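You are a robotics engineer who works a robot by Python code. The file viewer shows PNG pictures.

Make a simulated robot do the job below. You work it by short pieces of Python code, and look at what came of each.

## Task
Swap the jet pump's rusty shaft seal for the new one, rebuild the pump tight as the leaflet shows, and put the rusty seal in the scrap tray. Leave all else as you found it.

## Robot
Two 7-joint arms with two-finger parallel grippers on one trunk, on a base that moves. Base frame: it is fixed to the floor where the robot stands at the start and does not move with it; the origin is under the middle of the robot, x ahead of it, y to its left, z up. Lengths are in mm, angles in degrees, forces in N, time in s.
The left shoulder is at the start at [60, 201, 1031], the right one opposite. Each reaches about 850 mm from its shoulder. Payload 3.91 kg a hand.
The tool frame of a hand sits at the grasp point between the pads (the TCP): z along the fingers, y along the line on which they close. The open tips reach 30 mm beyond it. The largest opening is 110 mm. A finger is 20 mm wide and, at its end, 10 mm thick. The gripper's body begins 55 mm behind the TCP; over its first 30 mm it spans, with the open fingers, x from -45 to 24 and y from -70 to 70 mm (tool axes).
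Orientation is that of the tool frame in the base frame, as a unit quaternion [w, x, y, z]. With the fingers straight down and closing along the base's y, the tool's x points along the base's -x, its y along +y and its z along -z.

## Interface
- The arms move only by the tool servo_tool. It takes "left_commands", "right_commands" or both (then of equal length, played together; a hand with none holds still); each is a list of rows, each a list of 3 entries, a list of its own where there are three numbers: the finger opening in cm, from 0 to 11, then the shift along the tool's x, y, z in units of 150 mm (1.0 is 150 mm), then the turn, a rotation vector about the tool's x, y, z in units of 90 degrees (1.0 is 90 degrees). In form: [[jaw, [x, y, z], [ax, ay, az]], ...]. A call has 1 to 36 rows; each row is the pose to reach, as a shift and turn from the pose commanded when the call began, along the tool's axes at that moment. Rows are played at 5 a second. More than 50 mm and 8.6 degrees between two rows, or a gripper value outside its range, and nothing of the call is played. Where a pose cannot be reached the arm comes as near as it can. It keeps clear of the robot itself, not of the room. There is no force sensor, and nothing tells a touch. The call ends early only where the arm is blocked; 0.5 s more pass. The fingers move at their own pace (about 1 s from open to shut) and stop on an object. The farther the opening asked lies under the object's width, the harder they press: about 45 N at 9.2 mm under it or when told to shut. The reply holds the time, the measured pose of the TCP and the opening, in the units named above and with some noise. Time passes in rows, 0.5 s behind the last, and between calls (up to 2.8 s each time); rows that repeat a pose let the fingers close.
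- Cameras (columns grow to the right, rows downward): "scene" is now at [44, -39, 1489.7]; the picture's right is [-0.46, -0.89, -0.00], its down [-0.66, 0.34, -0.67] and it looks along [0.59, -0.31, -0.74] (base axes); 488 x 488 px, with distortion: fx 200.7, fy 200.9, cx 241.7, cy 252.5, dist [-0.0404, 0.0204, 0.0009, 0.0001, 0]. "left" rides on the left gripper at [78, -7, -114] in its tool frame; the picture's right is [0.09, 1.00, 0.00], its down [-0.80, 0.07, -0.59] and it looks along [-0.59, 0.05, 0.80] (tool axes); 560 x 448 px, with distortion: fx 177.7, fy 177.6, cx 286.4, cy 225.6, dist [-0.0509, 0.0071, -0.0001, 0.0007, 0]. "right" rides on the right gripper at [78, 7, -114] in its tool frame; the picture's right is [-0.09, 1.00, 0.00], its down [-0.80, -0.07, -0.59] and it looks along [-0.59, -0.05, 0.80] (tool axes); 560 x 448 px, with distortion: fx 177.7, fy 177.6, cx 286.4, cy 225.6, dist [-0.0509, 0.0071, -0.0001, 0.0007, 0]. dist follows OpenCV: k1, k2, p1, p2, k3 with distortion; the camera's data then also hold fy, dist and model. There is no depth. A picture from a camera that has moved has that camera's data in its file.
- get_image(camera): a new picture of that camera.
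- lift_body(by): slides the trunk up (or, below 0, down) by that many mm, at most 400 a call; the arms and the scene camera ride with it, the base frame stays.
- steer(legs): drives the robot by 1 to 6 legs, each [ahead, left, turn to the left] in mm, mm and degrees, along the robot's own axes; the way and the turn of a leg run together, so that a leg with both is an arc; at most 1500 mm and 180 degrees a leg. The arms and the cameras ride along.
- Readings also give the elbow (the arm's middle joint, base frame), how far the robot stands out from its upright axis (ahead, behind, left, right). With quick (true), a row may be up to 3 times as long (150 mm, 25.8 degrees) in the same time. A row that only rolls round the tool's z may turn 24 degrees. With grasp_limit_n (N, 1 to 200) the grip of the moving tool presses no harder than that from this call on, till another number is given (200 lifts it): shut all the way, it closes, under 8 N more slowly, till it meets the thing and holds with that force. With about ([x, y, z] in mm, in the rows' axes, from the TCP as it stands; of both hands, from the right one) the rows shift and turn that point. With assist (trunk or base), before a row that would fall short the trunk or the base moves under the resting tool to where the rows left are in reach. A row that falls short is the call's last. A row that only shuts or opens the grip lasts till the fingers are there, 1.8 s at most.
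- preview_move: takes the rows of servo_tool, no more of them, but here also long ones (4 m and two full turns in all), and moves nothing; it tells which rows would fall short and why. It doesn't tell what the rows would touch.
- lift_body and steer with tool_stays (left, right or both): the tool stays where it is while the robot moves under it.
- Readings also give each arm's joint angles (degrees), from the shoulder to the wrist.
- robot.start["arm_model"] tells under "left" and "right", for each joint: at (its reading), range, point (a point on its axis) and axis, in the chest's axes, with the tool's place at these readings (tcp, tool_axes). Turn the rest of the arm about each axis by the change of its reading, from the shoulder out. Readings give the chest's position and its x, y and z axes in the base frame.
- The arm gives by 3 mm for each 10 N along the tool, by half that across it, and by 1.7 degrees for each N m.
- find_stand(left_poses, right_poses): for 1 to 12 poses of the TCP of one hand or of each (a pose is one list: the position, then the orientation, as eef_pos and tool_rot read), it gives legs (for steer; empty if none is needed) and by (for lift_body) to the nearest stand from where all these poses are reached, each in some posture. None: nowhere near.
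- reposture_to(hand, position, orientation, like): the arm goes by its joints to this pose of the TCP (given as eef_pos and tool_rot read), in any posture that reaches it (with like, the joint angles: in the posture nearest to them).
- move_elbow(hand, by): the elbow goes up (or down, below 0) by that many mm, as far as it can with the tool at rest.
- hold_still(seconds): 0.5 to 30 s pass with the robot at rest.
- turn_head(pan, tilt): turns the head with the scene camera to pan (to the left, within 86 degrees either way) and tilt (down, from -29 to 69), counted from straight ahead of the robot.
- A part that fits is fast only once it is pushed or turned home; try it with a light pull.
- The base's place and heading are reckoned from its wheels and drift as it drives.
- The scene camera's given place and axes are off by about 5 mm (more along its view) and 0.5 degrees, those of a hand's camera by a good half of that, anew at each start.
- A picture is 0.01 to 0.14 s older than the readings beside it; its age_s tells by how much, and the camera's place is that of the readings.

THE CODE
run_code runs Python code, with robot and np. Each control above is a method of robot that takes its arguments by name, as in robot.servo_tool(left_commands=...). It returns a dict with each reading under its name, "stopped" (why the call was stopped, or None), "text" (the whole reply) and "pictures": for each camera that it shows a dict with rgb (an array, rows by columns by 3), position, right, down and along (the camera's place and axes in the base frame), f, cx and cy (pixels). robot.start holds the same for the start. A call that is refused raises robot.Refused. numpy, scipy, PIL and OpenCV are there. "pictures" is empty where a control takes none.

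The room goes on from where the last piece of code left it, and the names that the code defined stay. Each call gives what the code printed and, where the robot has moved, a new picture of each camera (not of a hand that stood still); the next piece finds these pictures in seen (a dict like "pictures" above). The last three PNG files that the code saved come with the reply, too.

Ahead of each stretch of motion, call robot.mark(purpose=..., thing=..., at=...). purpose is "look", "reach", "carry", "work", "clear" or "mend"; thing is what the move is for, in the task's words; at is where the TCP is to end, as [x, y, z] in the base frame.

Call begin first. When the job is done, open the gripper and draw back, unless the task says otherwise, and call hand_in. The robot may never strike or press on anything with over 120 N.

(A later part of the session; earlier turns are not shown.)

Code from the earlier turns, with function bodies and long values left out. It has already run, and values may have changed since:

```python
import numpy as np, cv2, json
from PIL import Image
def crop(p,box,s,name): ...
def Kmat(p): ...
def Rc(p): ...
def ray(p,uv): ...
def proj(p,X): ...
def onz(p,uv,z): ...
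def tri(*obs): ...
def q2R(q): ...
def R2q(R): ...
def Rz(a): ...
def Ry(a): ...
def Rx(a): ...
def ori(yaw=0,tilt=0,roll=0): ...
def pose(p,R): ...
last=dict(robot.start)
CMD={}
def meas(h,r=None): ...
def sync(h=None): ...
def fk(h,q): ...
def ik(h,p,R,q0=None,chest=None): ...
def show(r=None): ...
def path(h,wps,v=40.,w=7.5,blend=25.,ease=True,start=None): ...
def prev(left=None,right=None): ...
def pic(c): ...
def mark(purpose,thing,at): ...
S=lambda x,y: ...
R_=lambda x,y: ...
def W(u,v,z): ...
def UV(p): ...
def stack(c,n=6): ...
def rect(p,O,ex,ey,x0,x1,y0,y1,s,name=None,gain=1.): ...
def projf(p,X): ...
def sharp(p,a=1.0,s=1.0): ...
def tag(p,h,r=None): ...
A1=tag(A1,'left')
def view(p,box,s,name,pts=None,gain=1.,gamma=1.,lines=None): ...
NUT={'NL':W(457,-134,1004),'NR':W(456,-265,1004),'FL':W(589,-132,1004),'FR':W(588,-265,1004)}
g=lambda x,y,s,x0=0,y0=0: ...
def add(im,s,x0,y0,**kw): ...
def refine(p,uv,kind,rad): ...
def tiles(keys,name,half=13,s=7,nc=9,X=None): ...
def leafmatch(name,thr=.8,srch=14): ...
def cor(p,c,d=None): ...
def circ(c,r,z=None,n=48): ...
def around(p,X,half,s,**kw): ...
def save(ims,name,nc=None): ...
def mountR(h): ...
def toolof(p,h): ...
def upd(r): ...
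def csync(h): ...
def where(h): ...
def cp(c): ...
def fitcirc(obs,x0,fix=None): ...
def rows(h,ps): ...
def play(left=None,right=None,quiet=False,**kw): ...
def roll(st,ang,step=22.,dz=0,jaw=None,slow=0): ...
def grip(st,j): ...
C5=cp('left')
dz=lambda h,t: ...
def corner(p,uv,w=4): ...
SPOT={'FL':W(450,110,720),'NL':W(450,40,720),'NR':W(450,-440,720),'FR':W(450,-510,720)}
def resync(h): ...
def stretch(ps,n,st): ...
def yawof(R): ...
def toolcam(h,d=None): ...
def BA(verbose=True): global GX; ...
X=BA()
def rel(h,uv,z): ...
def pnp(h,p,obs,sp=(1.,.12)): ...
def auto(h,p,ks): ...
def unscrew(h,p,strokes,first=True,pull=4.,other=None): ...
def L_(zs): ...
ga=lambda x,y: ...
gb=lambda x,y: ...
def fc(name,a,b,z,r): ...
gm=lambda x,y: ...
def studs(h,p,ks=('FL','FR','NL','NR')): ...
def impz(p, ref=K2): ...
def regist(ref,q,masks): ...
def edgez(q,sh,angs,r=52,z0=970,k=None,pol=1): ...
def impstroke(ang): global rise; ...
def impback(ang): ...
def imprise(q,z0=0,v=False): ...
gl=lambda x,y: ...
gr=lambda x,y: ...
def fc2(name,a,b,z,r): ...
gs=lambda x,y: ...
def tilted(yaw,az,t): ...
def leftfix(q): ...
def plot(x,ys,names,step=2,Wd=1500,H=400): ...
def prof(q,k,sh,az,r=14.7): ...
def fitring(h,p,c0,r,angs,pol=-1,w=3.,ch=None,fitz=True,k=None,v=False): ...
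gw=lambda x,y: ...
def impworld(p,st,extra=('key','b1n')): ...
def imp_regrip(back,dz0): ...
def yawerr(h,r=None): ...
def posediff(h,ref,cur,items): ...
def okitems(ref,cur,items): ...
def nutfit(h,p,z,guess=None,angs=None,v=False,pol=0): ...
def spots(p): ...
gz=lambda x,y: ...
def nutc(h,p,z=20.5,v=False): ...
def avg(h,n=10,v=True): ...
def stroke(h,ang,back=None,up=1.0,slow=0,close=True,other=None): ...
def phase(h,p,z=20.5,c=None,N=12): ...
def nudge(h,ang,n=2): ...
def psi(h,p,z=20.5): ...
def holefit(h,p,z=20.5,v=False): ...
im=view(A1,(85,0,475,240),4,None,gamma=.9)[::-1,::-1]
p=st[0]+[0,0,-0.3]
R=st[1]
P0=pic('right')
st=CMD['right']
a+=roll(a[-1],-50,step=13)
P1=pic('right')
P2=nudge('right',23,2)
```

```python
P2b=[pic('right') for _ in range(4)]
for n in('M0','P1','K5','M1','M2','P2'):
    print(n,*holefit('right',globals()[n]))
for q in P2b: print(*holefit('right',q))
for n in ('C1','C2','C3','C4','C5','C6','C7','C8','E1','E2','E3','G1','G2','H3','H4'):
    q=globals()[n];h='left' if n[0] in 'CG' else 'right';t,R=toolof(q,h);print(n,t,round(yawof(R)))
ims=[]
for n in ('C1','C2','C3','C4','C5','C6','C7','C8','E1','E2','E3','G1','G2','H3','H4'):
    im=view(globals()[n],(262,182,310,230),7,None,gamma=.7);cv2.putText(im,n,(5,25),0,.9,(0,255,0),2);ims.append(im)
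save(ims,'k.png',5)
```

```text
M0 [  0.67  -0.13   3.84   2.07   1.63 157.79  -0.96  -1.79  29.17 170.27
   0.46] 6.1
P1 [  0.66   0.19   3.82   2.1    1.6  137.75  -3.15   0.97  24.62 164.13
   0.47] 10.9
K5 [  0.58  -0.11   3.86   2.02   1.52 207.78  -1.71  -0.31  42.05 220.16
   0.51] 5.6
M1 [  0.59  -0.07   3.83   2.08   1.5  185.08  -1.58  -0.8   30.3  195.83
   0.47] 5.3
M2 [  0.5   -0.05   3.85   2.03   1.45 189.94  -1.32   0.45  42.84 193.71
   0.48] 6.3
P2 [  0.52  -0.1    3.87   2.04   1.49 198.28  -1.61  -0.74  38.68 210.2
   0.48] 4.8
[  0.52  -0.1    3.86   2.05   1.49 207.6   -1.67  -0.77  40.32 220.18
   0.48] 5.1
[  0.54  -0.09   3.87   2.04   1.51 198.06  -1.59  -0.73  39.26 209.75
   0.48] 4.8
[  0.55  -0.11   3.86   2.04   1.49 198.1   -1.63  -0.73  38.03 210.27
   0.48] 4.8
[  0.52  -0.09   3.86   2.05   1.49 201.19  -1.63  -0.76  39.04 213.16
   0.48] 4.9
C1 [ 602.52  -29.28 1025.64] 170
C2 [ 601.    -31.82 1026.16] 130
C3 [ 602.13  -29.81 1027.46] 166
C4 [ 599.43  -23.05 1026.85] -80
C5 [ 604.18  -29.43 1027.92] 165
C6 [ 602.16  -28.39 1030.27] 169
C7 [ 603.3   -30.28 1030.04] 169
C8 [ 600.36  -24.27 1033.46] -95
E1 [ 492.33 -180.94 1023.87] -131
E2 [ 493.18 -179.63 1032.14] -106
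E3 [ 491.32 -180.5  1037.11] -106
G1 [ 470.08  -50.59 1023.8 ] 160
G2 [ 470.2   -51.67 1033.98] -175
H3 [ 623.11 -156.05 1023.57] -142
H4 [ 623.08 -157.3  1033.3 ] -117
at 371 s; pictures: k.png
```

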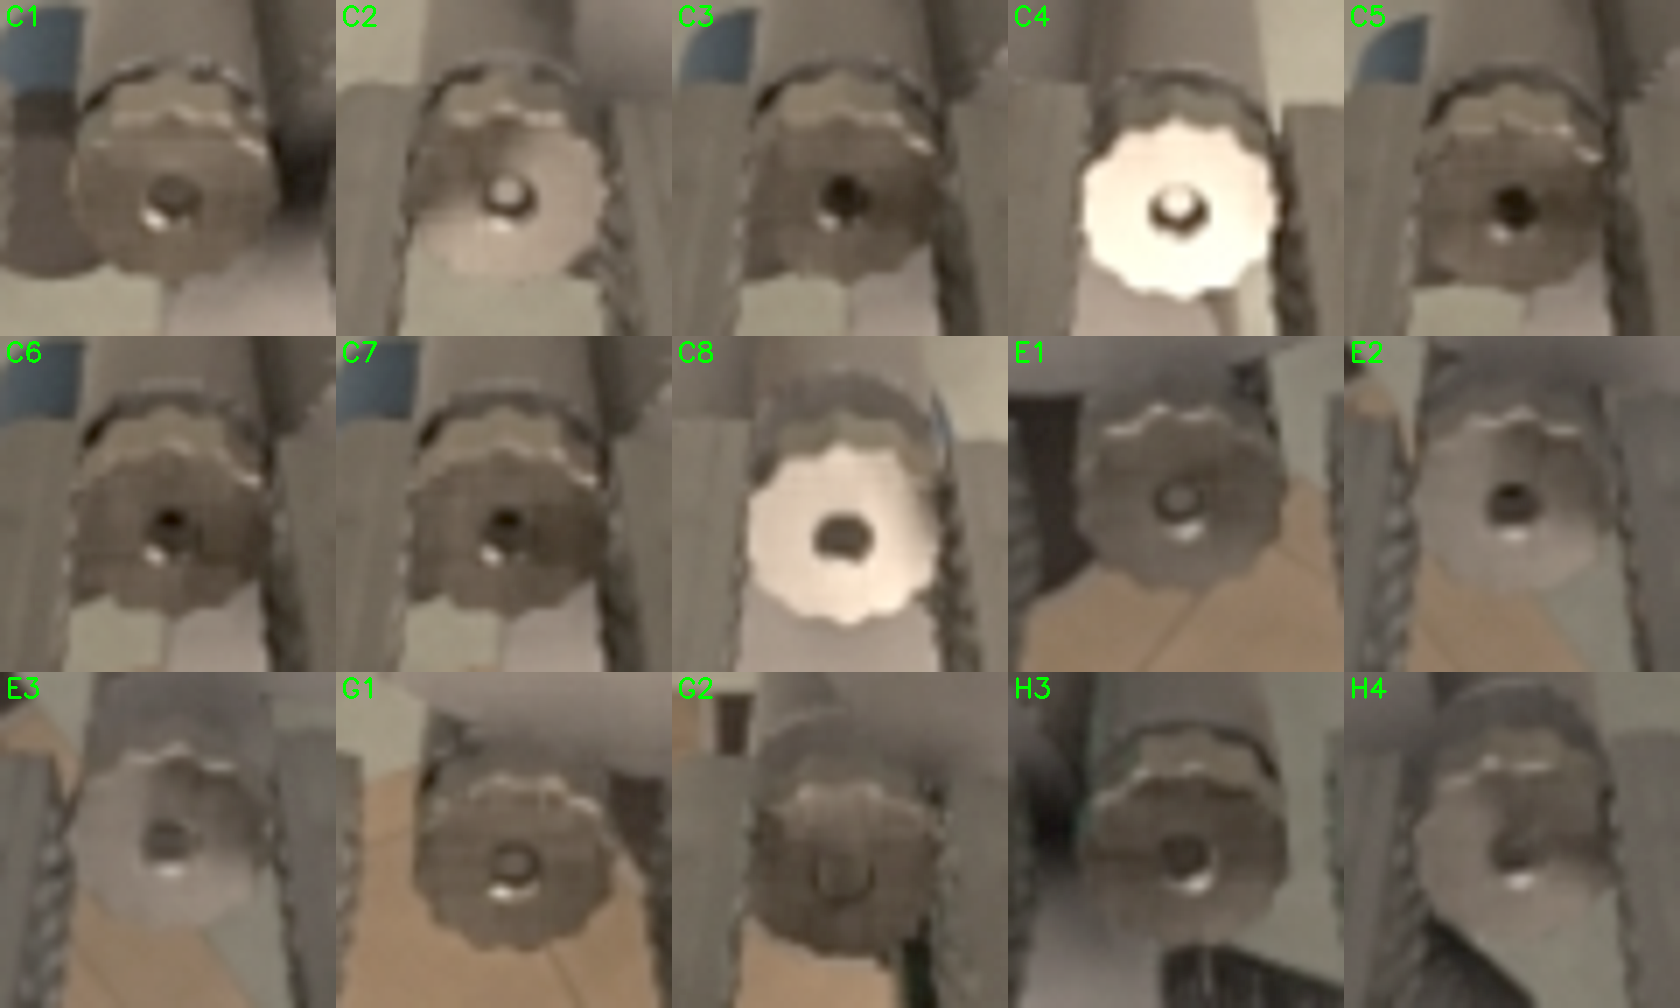

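```python
for n,h in(('C2','left'),('C4','left'),('K2','right'),('K4','right'),('K6','right'),('K7','right'),('P0','right'),('E1','right'),('K8','right'),('K3','right'),('G1','left'),('C1','left')):
    print(n,round(yawof(toolof(globals()[n],h)[1])),*holefit(h,globals()[n]))
ims=[]
for n in ('K2','K4','K7','K5','P2','C2','C4','E1'):
    q=globals()[n];h='left' if n[0] in 'CG' else 'right';u=projf(toolcam(h),nutfit(h,q,20.5))[0]
    im=view(q,(u[0]-9,u[1]-9,u[0]+9,u[1]+9),20,None,gamma=.8)[:360,:360];im=np.ascontiguousarray(im);cv2.putText(im,n,(5,25),0,.9,(0,255,0),2);ims.append(im)
save(ims,'k.png',4)
```

```text
C2 130 [ -0.6    1.51   3.38   2.21   1.01  99.2   -4.4    3.69   7.37 129.6
   0.61] 15.3
C4 -80 [  0.84  -0.21   3.77   2.1    2.34 240.57  -1.1    0.31  42.33 242.02
   0.5 ] 8.4
K2 -110 [ 0.6  -0.18  3.39  2.01  2.02 74.07 -2.08 -0.77 28.56 74.78  0.36] 9.5
K4 -110 [ 0.49 -0.17  3.41  1.97  1.33 81.38 -2.18 -1.06 40.79 86.3   0.2 ] 10.4
K6 -91 [  0.44  -0.12   3.64   1.93   1.07 119.94  -1.28   0.62  35.15 134.64
   0.45] 10.5
K7 -114 [ 0.01 -0.3   3.63  1.61 -0.34 63.78 -2.4  -1.94 37.91 73.04 -0.01] 9.4
P0 24 [ 0.18 -0.2   3.67  1.89  1.2  83.75 -2.58 -0.53 27.57 81.62  0.54] 7.2
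E1 -131 [ 0.18 -0.71  4.08  1.6  -1.41 55.07 -1.43 -0.96 37.48 58.86  0.03] 10.8
K8 -134 [ 2.70e-01  5.70e-01  1.52e+00  3.43e+00  3.00e-02  5.02e+01 -9.40e-01
  2.50e-01 -1.91e+08  5.28e+01  2.40e-01] 9.2
K3 -130 [  0.3   -0.28   2.87   2.38   0.21  58.61  -1.68  -0.37 -35.13  50.5
   0.62] 12.0
G1 160 [      0.22      -0.63       2.09       3.11       0.01      60.95
      -0.01      -0.58 -179300.31      58.48       0.4 ] 12.6
C1 170 [ 0.74 -0.16  3.28  3.17  3.14 68.21  0.62 -0.25 31.24 47.61  0.02] 13.8
at 371 s; pictures: k.png
```

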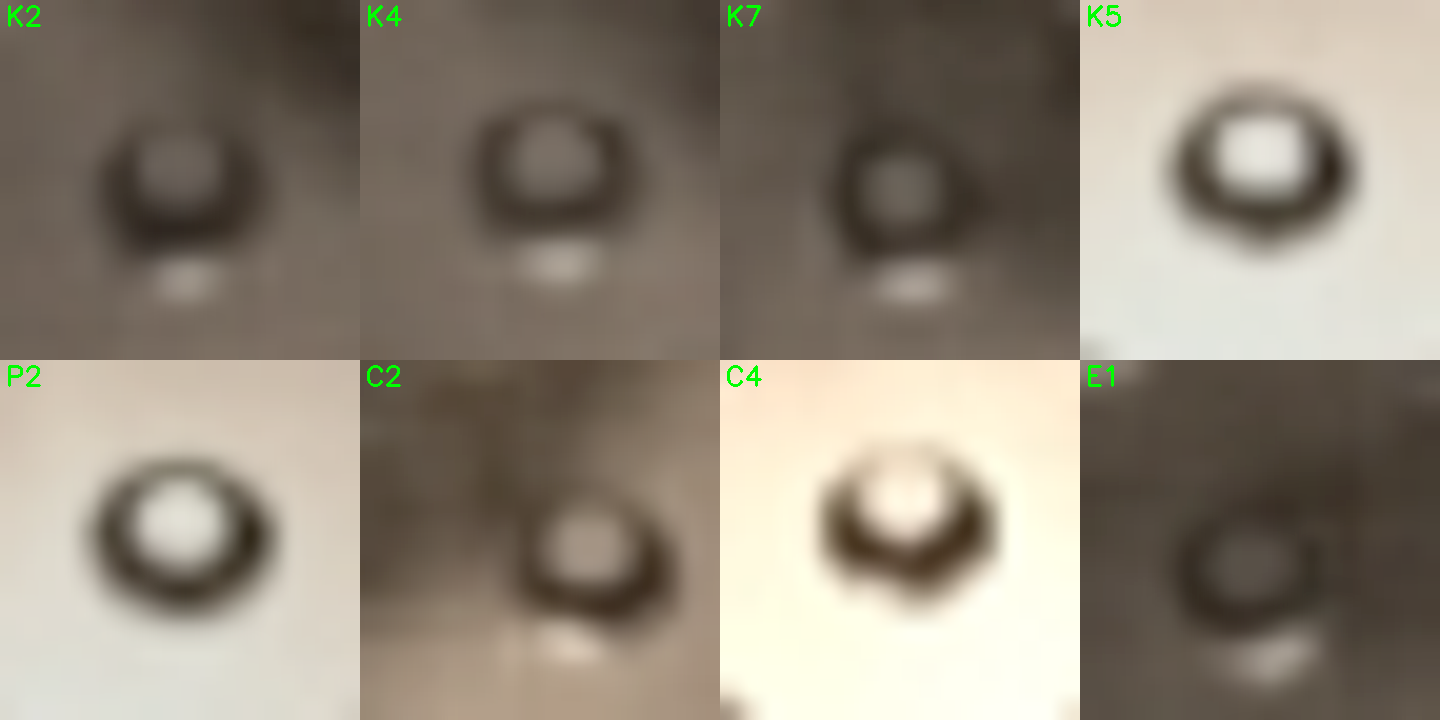

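```python
st=CMD['right'];z0=(meas('right')[0][2]+toolof(pic('right'),'right')[0][2])/2
play(right=[(st[0]+[0,0,4.],st[1],0)],quiet=True)
P3=pic('right');print(z0,meas('right')[0],toolof(P3,'right')[0],CMD['right'][0],last['right_gripper_width'],*holefit('right',P3))
print(SPOT,NUT)
# plan
pr0=CMD['right'][0];Rr=CMD['right'][1]
OFFL=np.array([0.6,-1.3,-2.]);OFFR=np.array([0.5,0.3,2.6])
KLn=pic('left');print('left nut',nutc('left',KLn))
```

```text
1024.36504685561 [ 492.8 -181.9 1025.1] [ 493.73 -180.17 1023.05] [ 492.1  -182.11 1025.74] 25.4 [  0.57  -0.03   3.88   2.1    1.5  193.56  -1.53  -0.63  36.35 203.54
   0.49] 4.6
{'FL': array([422.91, 187.15, 719.5 ]), 'NL': array([436.7, 117.1, 720. ]), 'NR': array([ 550.98, -504.12,  720.  ]), 'FR': array([ 567.4, -570.2,  720. ])} {'NL': array([ 470.37,  -51.7 , 1004.1 ]), 'NR': array([ 493.1 , -181.06, 1004.1 ]), 'FL': array([ 599.46,  -28.85, 1004.1 ]), 'FR': array([ 622.27, -158.21, 1004.1 ])}
left nut (array([-1.  ,  0.26, 20.5 ]), array([-1.19,  0.2 , 20.5 ]))
at 371 s; pictures: scene
```

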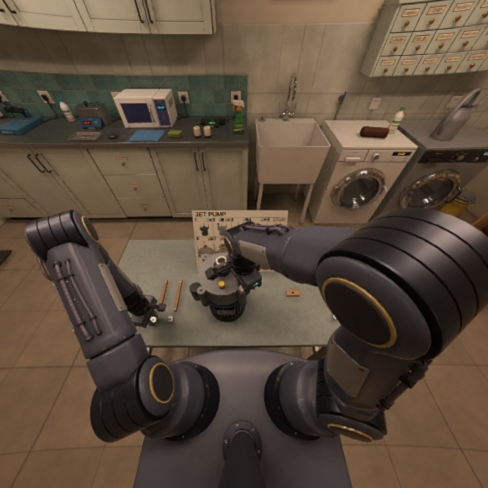

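```python
def nutTCP(k,c,yaw,z): 
    o=ori(yaw)@np.array([c[0],c[1],0]);return np.array([NUT[k][0]-o[0],NUT[k][1]-o[1],z])
cL=(-1.1,0.2)
tL=nutTCP('FL',cL,182,1042)-OFFL
pl0=CMD['left'][0]
aL=path('left',[(pl0+[2,-4,70],ori(97),0),([500,95,1045],ori(140),0),([590,-16,1075],ori(176),0),(tL,ori(182),0)],v=[40,46,42,22],w=8.0,blend=30)
st=CMD['right'];s1=(st[0]+[0,0,-3],st[1],42)
tR=np.array([SPOT['FR'][0],SPOT['FR'][1],800])-OFFR
aR=[s1]+path('right',[(st[0]+[0,-3,45],ori(-42),42),([535,-380,1050],ori(-5),42),(tR+[0,15,60],ori(42),42),(tR,ori(50),42)],v=[30,46,46,30],w=8.0,blend=30,start=s1)
print(len(aL),len(aR))
aL2=[tuple(CMD['left'])]+stretch(aL,len(aR)-1,CMD['left']) if len(aR)>len(aL) else aL
for x,y in zip(aL2,aR): print(x[0].round(),round(yawof(x[1])),y[0].round(),round(yawof(y[1])),round(np.linalg.norm(x[0]-y[0])))
prev(left=aL2,right=aR)
```

```text
15 17
[421. 189. 754.] 90 [ 492. -182. 1023.] -49 464
[422. 188. 774.] 92 [ 492. -183. 1038.] -47 461
[424. 185. 808.] 95 [ 493. -189. 1063.] -43 458
[431. 176. 844.] 101 [ 500. -219. 1067.] -36 459
[443. 162. 880.] 108 [ 508. -259. 1063.] -28 464
[455. 148. 916.] 115 [ 517. -299. 1059.] -20 473
[468. 133. 952.] 122 [ 526. -338. 1054.] -13 486
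[480. 118. 988.] 129 [ 534. -376. 1046.] -5 501
[ 493.  103. 1022.] 136 [ 540. -407. 1020.] 2 512
[ 508.   85. 1044.] 143 [ 545. -435.  989.] 10 524
[ 525.   64. 1053.] 150 [ 550. -463.  959.] 17 536
[ 543.   42. 1059.] 157 [ 555. -492.  928.] 25 550
[ 561.   20. 1065.] 164 [ 560. -520.  897.] 32 566
[ 578.   -1. 1070.] 171 [ 565. -547.  866.] 40 583
[ 591.  -17. 1067.] 177 [ 567. -561.  837.] 45 591
[ 597.  -24. 1052.] -180 [ 567. -567.  810.] 48 595
[ 600.  -27. 1044.] -178 [ 567. -570.  797.] 50 597
every row is in reach
at 371 s; pictures: scene
```

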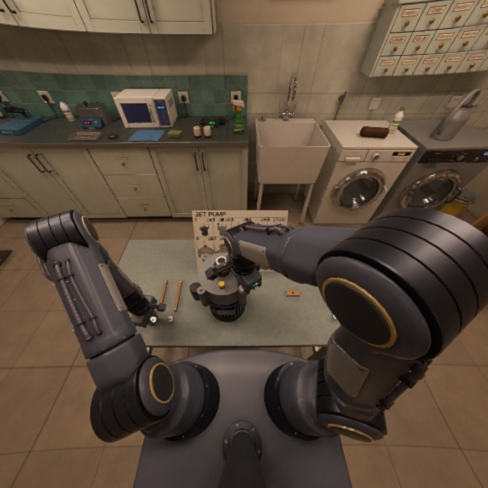

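```python
s1=(st[0],st[1],42)
aR=[s1]+path('right',[(st[0]+[0,-3,42],ori(-42),42),([535,-380,1050],ori(-5),42),(tR+[0,15,60],ori(42),42),(tR,ori(50),42)],v=[30,46,46,30],w=8.0,blend=30,start=s1)
aL2=[tuple(CMD['left'])]+stretch(aL,len(aR)-1,CMD['left'])
mark('carry','knurled nut to the far-left stud',tL+OFFL)
play(left=aL2,right=aR)
L1=pic('left');Rr1=pic('right')
print('nut in left',nutc('left',L1))
q=cor(L1,'left')
names=['sFL','sFR','sNL','sNR','yel','key','b1n','b1f','b2n','b2f']
view(q,(0,0,560,260),3,'l.png',pts=[X[k] for k in names if k in X])
view(cor(Rr1,'right'),(180,100,400,260),5,'r.png',pts=[[*SPOT['FR'][:2],732]]);
```

```text
t 375.9 stopped None base [158.8, -238.6, 9.8] chest z 1100.9
  left [ 602.2  -29.1 1041.5] w 24.0 err [ 2.2 -1.8 -2.5] [-0.1 -0.   0.1] q [-59.9, 52.6, -71.6, 94.6, 32.0, 66.0, 156.8]
  right [ 569.1 -571.1  802.1] w 42.0 err [ 2.2 -0.6  4.7] [-0.3  0.1 -0.2] q [21.1, 42.0, -20.7, 113.0, -10.5, 15.1, -65.3]
nut in left (array([-2.07,  5.98, 20.5 ]), array([-0.94,  0.42, 20.5 ]))
at 376 s; pictures: scene, right, left, l.png, r.png
```

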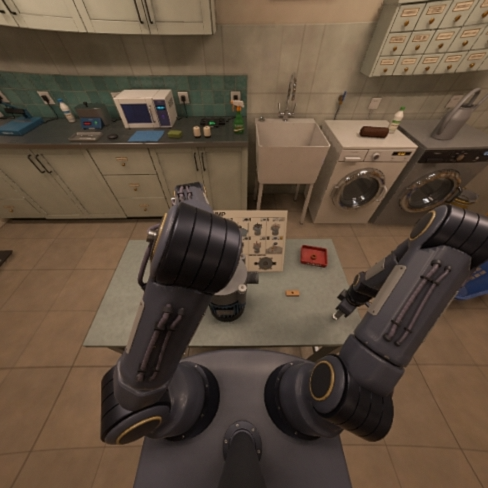

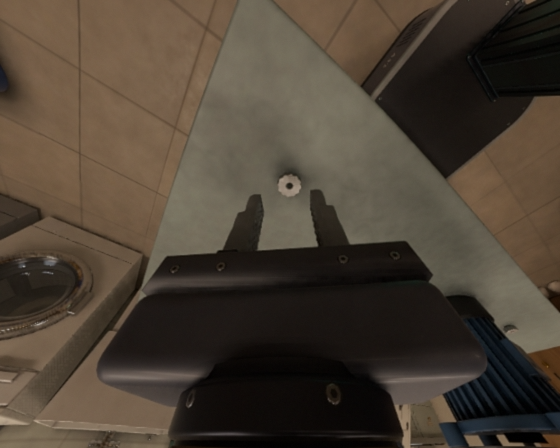

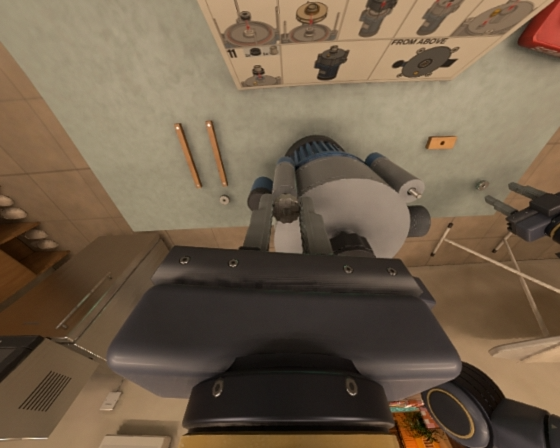

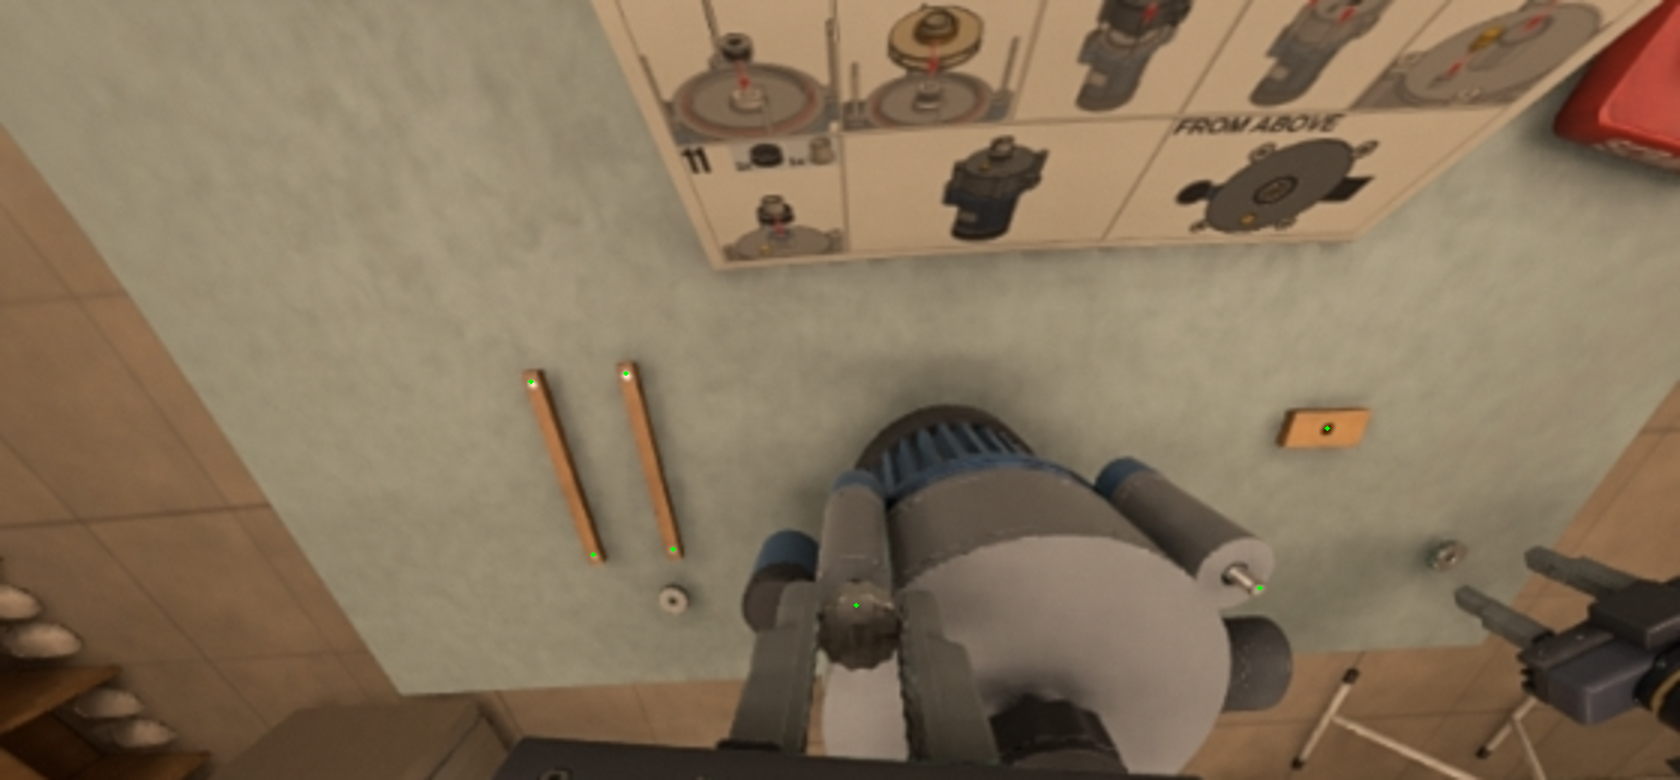

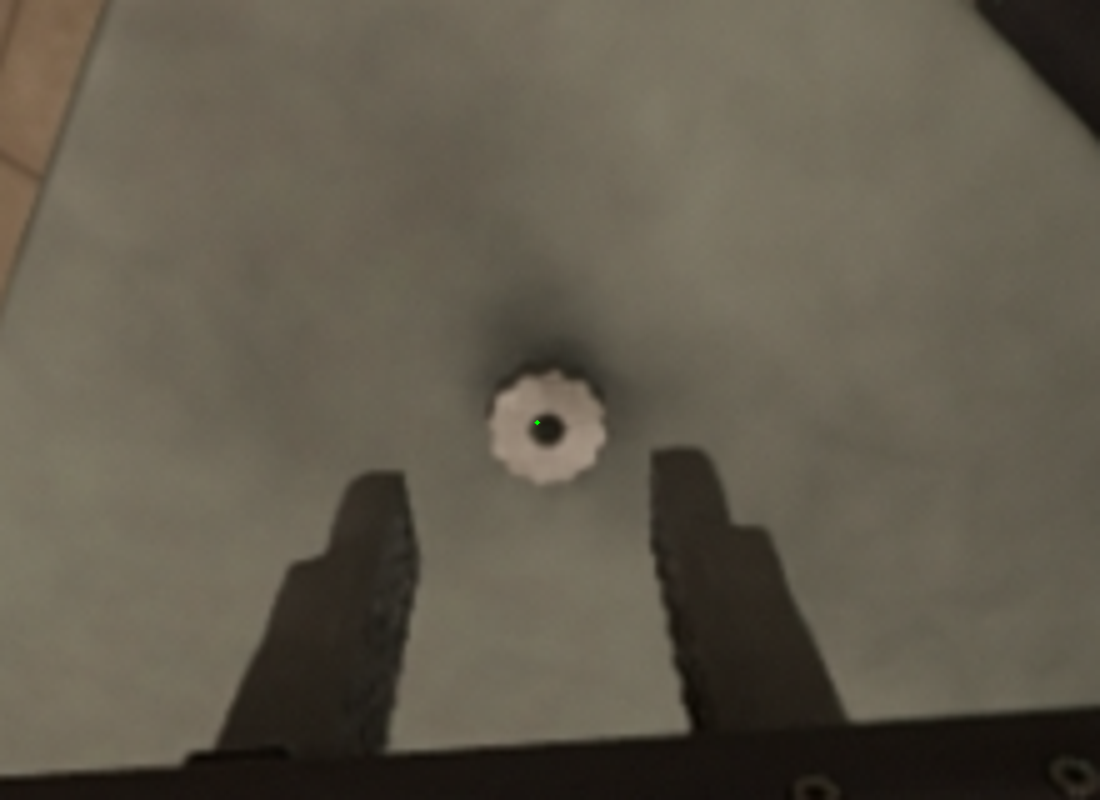

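```python
obs=studs('left',L1,('FR',))+auto('left',L1,['key','b1f','b2f','b1n','b2n'])
qL,tl,Rl=pnp('left',L1,obs)
c=np.array([-1.05,0.3,20.5])
axis=lambda t,R,c,z: (lambda o,d:o+d*(z-o[2])/d[2])(t+R@c,R[:,2])
print('nut bottom at',tl+Rl@(c+[0,0,12]),'stud',X['sFL'])
for n in('C1','C2','C3','C5'):
    q=globals()[n]
    obs=auto('left',q,['key','b1f','b2f','b1n','b2n'])
    _,t,R=pnp('left',q,obs)
    cc=fitring('left',q,[-1.5,0,t[2]-1004.1-{'C1':0,'C2':.1,'C3':1,'C5':2}[n]],12.4,[a for a in range(0,360,10) if min(abs(a-90),abs(a-270))>35],w=2,fitz=False,pol=0)
    print(n,'nut',t+R@cc,cc)
view(qL,(240,140,440,240),8,'l.png',pts=[X[k] for k in names if k in X],gamma=.7,lines=[circ(np.r_[NUT['FL'][:2],z],r) for z,r in((992,14),(960,14),(930,14),(900,14))])
t,R=toolof(Rr1,'right');t=(t+meas('right')[0])/2
cr=nutc('right',Rr1,t[2]-732);print('right',t,cr,t+R@cr[0])
```

```text
pnp left [ 600.89  -31.67 1044.3 ] off cmd [ 0.94 -4.36  0.3 ] [ 0.12 -0.11 -0.1 ] res [ 0.5  0.7 -1.2 -0.4 -0.1  0.  -0.  -0.   0.2 -0.2 -0.  -0.4]
nut bottom at [ 599.92  -31.94 1011.8 ] stud [ 599.46  -28.85 1003.  ]
pnp left [ 600.82  -28.08 1025.18] off cmd [  0.87  -0.77 -18.82] [ -0.34   0.26 -12.23] res [-0.2  0.  -0.1 -0.  -0.1  0.1  0.3 -0.1  0.1  0.1]
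C1 nut [ 600.02  -28.89 1004.11] [-0.56  0.81 21.08]
pnp left [ 601.87  -29.78 1026.92] off cmd [  1.92  -2.47 -17.08] [ -0.22   0.06 -51.73] res [-0.2  0.3 -0.1  0.2 -1.5 -3.9  2.8  0.4]
C2 nut [ 600.43  -29.54 1004.2 ] [-1.13  0.85 22.72]
pnp left [ 601.03  -28.16 1026.38] off cmd [  1.08  -0.85 -17.62] [ -0.32   0.3  -15.85] res [-0.2 -0.   0.   0.1 -0.2  0.2  0.1 -0.2  0.1 -0. ]
C3 nut [ 600.12  -28.88 1005.11] [-0.62  0.79 21.28]
pnp left [ 602.65  -28.02 1026.87] off cmd [  2.7   -0.71 -17.13] [ -0.44   0.23 -16.99] res [-0.1  0.2  0.   0.  -0.1 -0.   0.3 -0.1 -0.1 -0. ]
C5 nut [ 600.55  -27.85 1006.11] [-2.01  0.21 20.77]
right [ 568.82 -570.73  801.68] (array([-1.49,  3.25, 69.68]), array([-1.63,  3.22, 69.68])) [ 567.31 -567.7   731.99]
at 376 s; pictures: l.png
```

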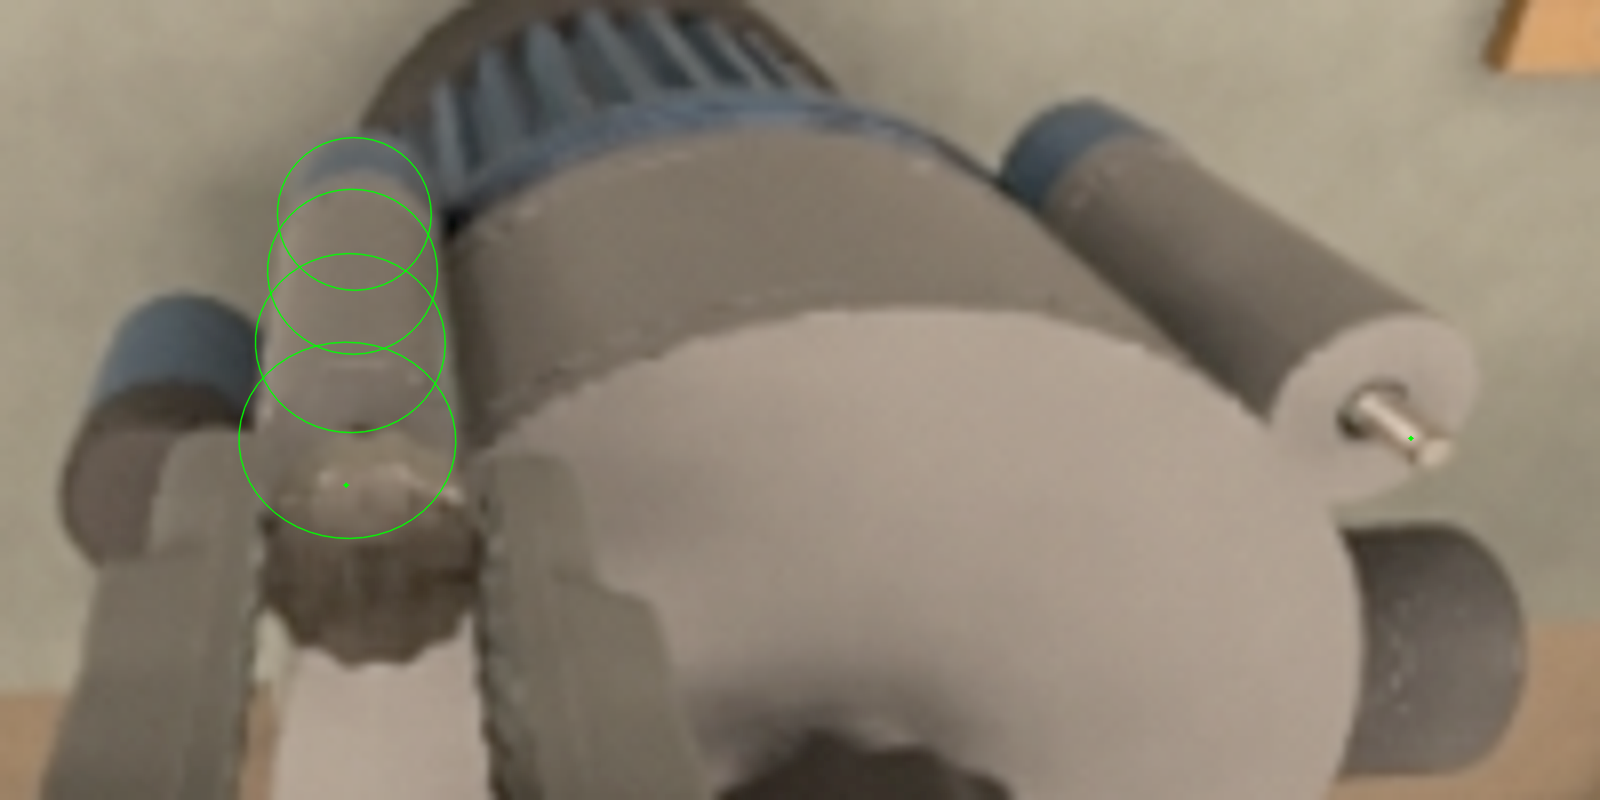

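```python
obs=[('sFR',(418.45,195.6))]+auto('left',L1,['key','b1f','b2f','b1n','b2n'])
qL,tl,Rl=pnp('left',L1,obs)
print('nut bottom at',tl+Rl@(c+[0,0,12]),'stud',X['sFL'])
_,t2,R2=pnp('left',L1,obs[1:]);print('nut bottom at',t2+R2@(c+[0,0,12]))
view(qL,(240,140,440,240),8,'l.png',pts=[X[k] for k in names if k in X],gamma=.7,lines=[circ(np.r_[NUT['FL'][:2],z],r) for z,r in((992,15),(900,15))]+[circ(np.r_[NUT['FR'][:2],992],15),circ(tl+Rl@c,12.8)]);
```

```text
pnp left [ 601.1   -29.79 1042.  ] off cmd [ 1.15 -2.48 -2.  ] [-0.   -0.02 -0.02] res [ 0.1  0.2 -0.2 -0.1 -0.  -0.  -0.1 -0.1  0.3  0.1 -0.1 -0.2]
nut bottom at [ 600.07  -30.13 1009.5 ] stud [ 599.46  -28.85 1003.  ]
pnp left [ 601.2   -29.23 1041.38] off cmd [ 1.25 -1.92 -2.62] [-0.05  0.01  0.01] res [-0.   0.   0.  -0.  -0.2 -0.1  0.3  0.1 -0.1 -0.1]
nut bottom at [ 600.16  -29.59 1008.88]
at 376 s; pictures: l.png
```

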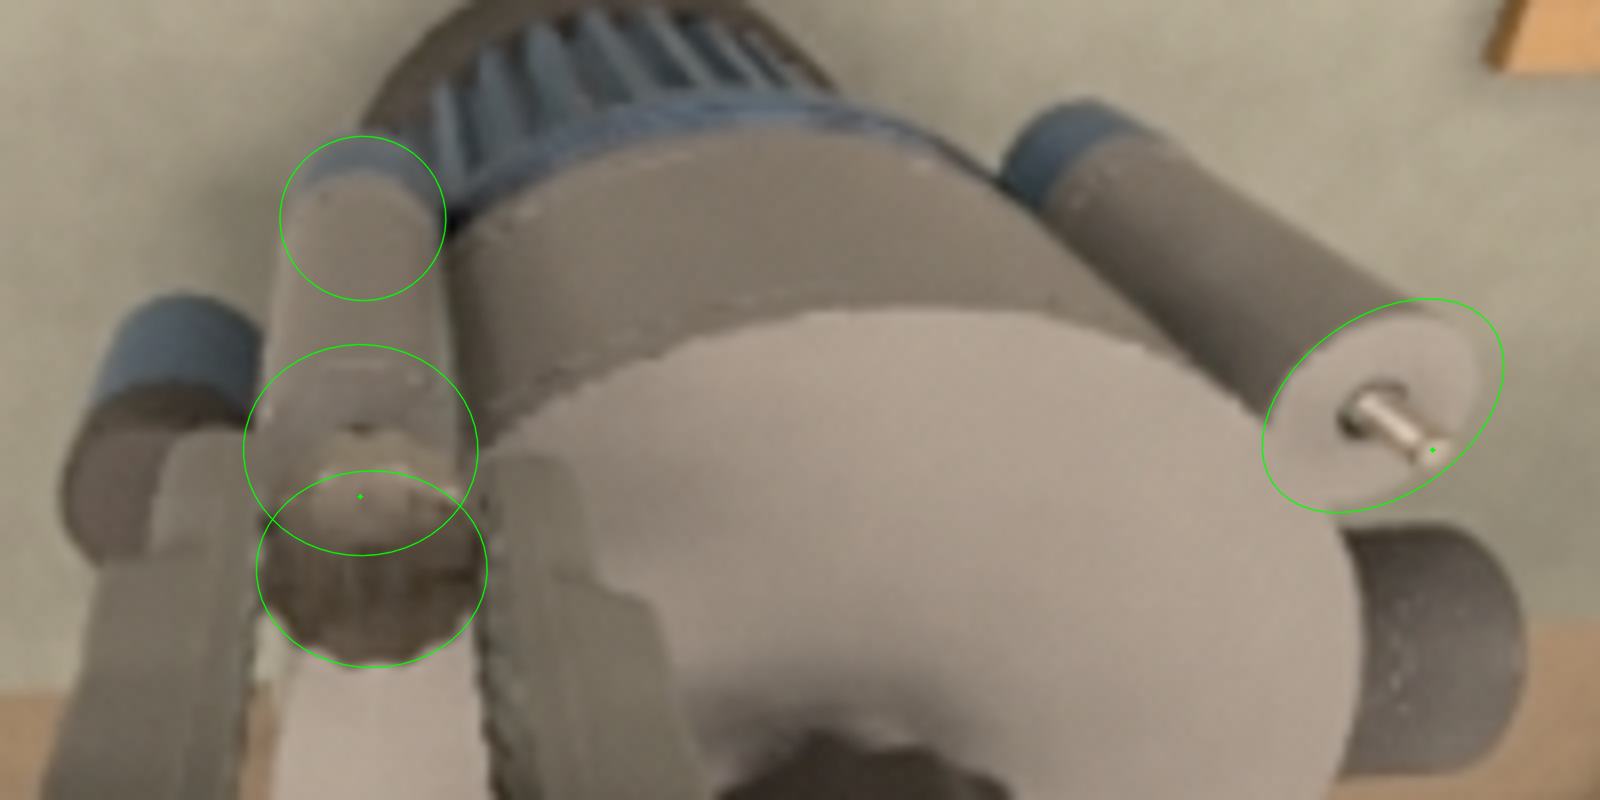

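```python
pl0,Rl0,_=CMD['left'];d=np.array([-.3,1.0,0])
aL=[(pl0+d+[0,0,-3],Rl0,0),(pl0+d+[0,0,-8],Rl0,0),(pl0+d+[0,0,-13],Rl0,0),(pl0+d+[0,0,-16.8],Rl0,0)]
pr0,Rr0,_=CMD['right'];d=Rr0@np.array([-1.55,3.23,0])
aR=[(pr0+d*f+[0,0,-z],Rr0,42) for f,z in((.7,14),(1,31),(1,43),(1,49.2))]
mark('carry','knurled nut onto the far-left stud',[600.7,-28.8,1027])
play(left=aL,right=aR)
L2=pic('left');Rr2=pic('right');where('left');where('right')
obs=auto('left',L2,['key','b1f','b2f','b1n','b2n'])
qL,tl,Rl=pnp('left',L2,obs)
print('nut in left',fitring('left',L2,c,12.4,[a for a in range(0,360,10) if min(abs(a-90),abs(a-270))>35],w=2,fitz=False,pol=0),'right',nutc('right',Rr2))
save([view(L2,(246,170,326,240),8,None,gamma=.7),view(C5,(246,170,326,240),8,None,gamma=.7),view(Rr2,(246,170,326,240),8,None,gamma=.7)],'k.png')
```

```text
t 377.2 stopped None base [158.8, -238.6, 9.8] chest z 1100.6
  left [ 599.8  -28.1 1028. ] w 24.0 err [ 0.1 -1.8  0.8] [-0.5 -0.   0.1] q [-58.7, 53.2, -70.3, 95.7, 33.0, 64.0, 155.8]
  right [ 566.8 -568.3  752.2] w 42.0 err [ 1.4 -1.1  4. ] [-0.3  0.  -0.2] q [24.0, 50.6, -19.4, 110.1, -10.4, 9.1, -64.7]
at left [ 599.02  -29.08 1027.05] off cmd [-0.63 -2.77 -0.15] [-0.46  0.13 -0.12]
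at right [ 565.86 -569.71  750.99] off cmd [ 0.43 -2.47  2.79] [-0.06  0.05 -0.2 ]
pnp left [ 600.09  -28.06 1027.82] off cmd [ 0.44 -1.75  0.62] [-0.32  0.07 -0.08] res [-0.  -0.1  0.  -0.2 -0.3 -0.1  0.   0.1  0.1  0.3]
nut in left [-0.94  0.19 20.5 ] right (array([-0.63,  0.48, 20.5 ]), array([-0.65,  0.47, 20.5 ]))
at 377 s; pictures: scene, right, left, k.png
```

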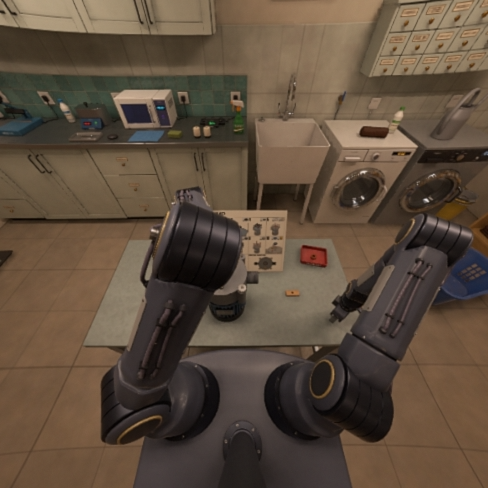

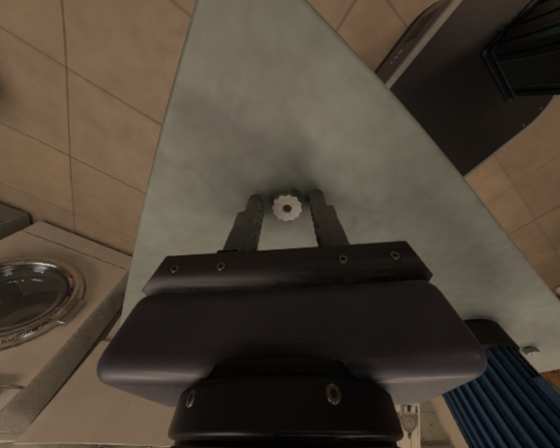

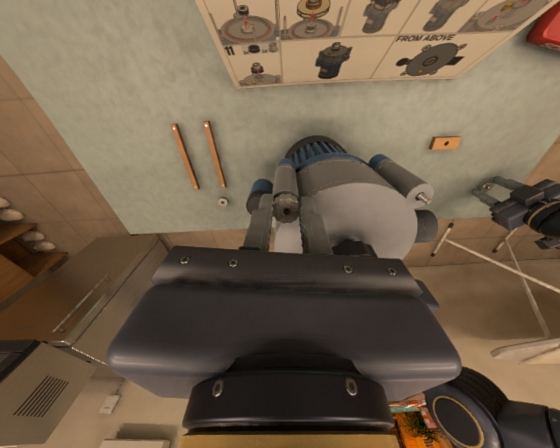

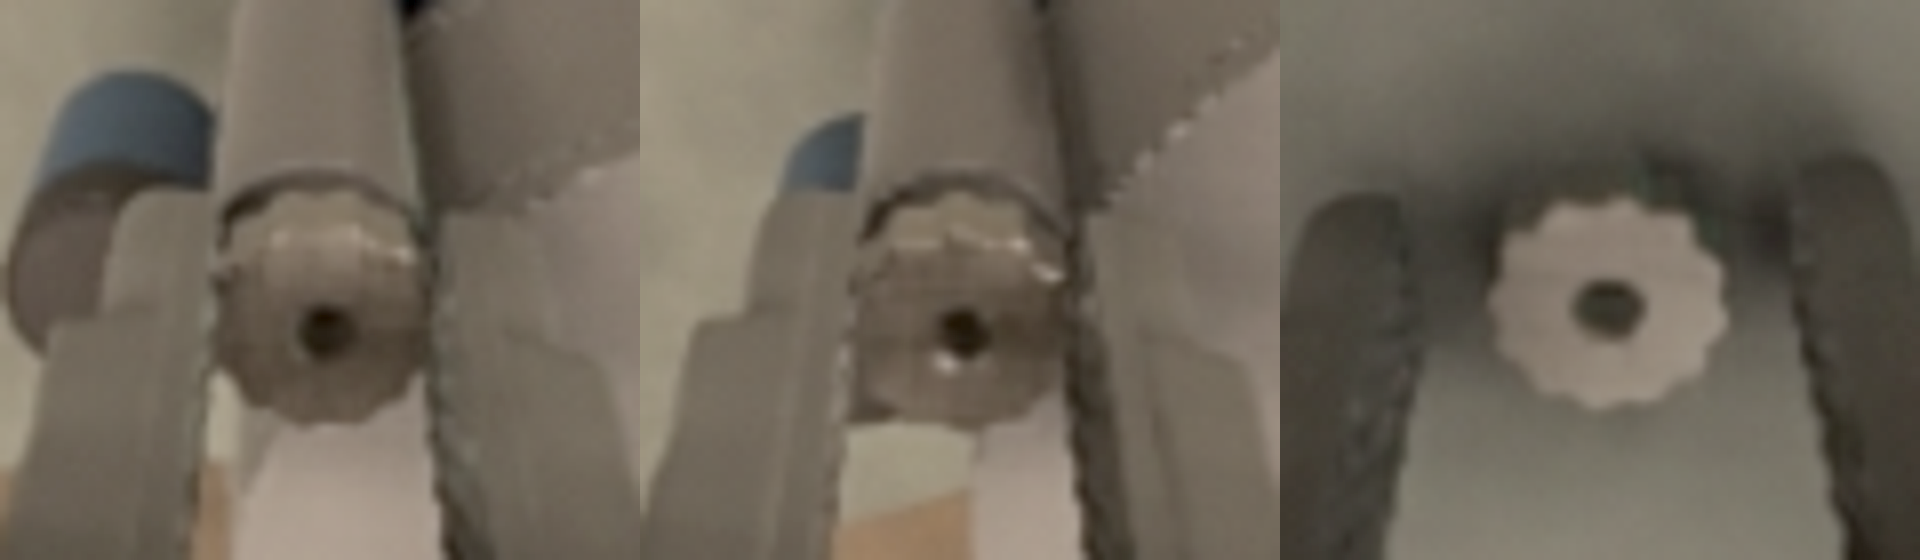

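```python
a=roll(CMD['left'],-385,step=23.5,slow=2,dz=-0.3)
prev(left=a)
st=CMD['right'];b=[(st[0]+[0,0,.7],st[1],0)]
mark('work','far-left knurled nut',[600.5,-28.8,1026.5])
play(left=a,right=b)
L3=pic('left');where('left');Rr3=pic('right');where('right')
print(yawerr('left'),psi('left',L2),psi('left',L3),phase('left',L2,c=c),phase('left',L3,c=c),'right',nutc('right',Rr3))
save([view(L2,(246,170,326,240),8,None,gamma=.7),view(L3,(246,170,326,240),8,None,gamma=.7),view(Rr3,(246,170,326,240),8,None,gamma=.7)],'k.png')
```

```text
every row is in reach
t 381.6 stopped None base [158.8, -238.6, 9.8] chest z 1100.8
  left [ 600.   -27.3 1025.7] w 24.0 err [ 0.3 -1.  -1.2] [-0.3  0.3 -0.7] q [6.6, 35.1, 30.8, 95.6, -39.0, 67.2, -173.0]
  right [ 565.7 -569.5  752.4] w 25.7 err [ 0.3 -2.3  3.5] [-0.   0.1  0.3] q [24.2, 50.4, -19.2, 110.0, -10.7, 9.5, -65.1]
at left [ 600.74  -27.6  1026.58] off cmd [ 1.09 -1.29 -0.32] [-0.13  0.41 -0.68]
at right [ 566.29 -569.12  751.41] off cmd [ 0.87 -1.89  2.51] [-0.1   0.1   0.39]
[-0.65 -0.68] (np.float64(2.4), np.float64(-178.1), np.float64(-0.5), np.float64(1.6)) (np.float64(1.3), np.float64(156.3), np.float64(5.0), np.float64(1.9)) (np.float64(-4.3), np.float64(1.0)) (np.float64(-1.3), np.float64(0.3)) right (array([-0.19, -0.23, 20.5 ]), array([-0.01, -0.24, 20.5 ]))
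at 382 s; pictures: scene, right, left, k.png
```

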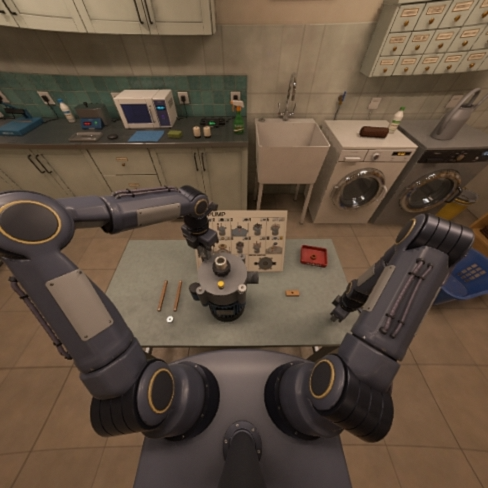

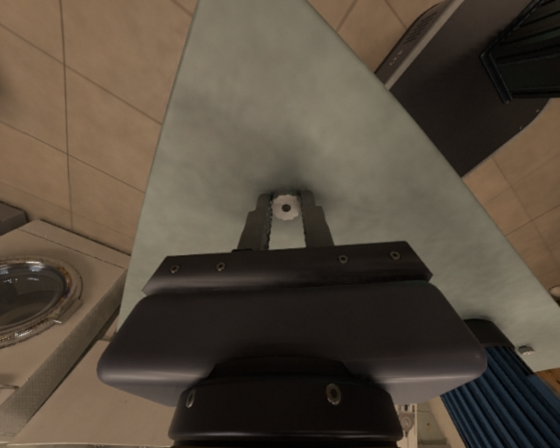

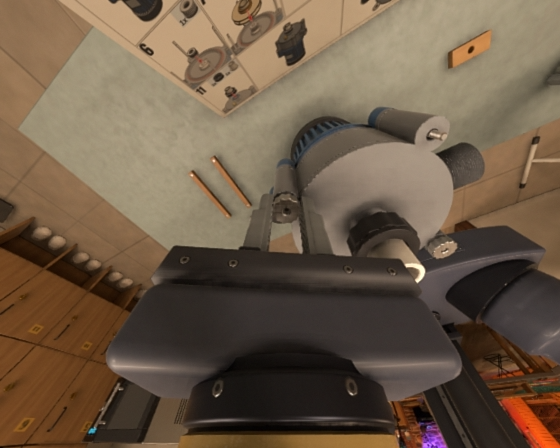

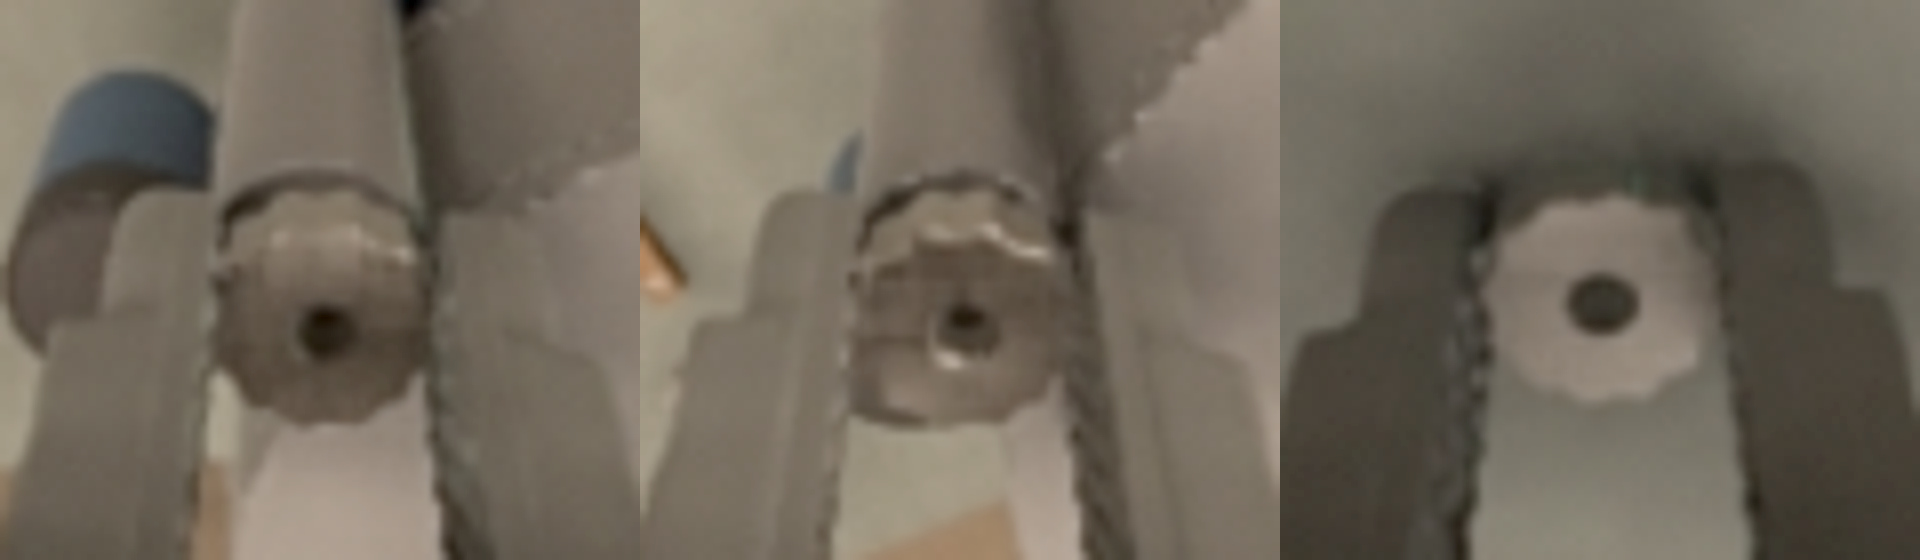

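```python
st=CMD['left'];p=st[0]+[0.2,0,1.0];R=st[1]
a=[(st[0],R,36),(p,R,36)];a+=roll(a[-1],395,step=23.8)
prev(left=a)
play(left=a)
L4=pic('left');where('left');print(nutfit('left',L4,20.5))
save([view(L3,(246,170,326,240),8,None,gamma=.7),view(L4,(246,170,326,240),8,None,gamma=.7)],'k.png')
```

```text
every row is in reach
t 386.5 stopped None base [158.8, -238.5, 9.8] chest z 1100.9
  left [ 600.6  -25.5 1027.3] w 35.9 err [ 0.7  0.8 -0.6] [-0.4  0.2  0.3] q [-56.5, 49.4, -65.0, 95.6, 27.2, 62.0, 170.3]
  right [ 566.3 -567.2  751.3] w 25.7 err [0.9 0.  2.4] [-0.2  0.2  0.3] q [24.1, 50.4, -19.2, 110.1, -10.7, 9.5, -65.1]
at left [ 601.13  -25.94 1026.05] off cmd [ 1.28  0.37 -1.85] [-0.38  0.3   0.16]
[-0.36  1.64 20.5 ]
at 386 s; pictures: scene, left, k.png
```

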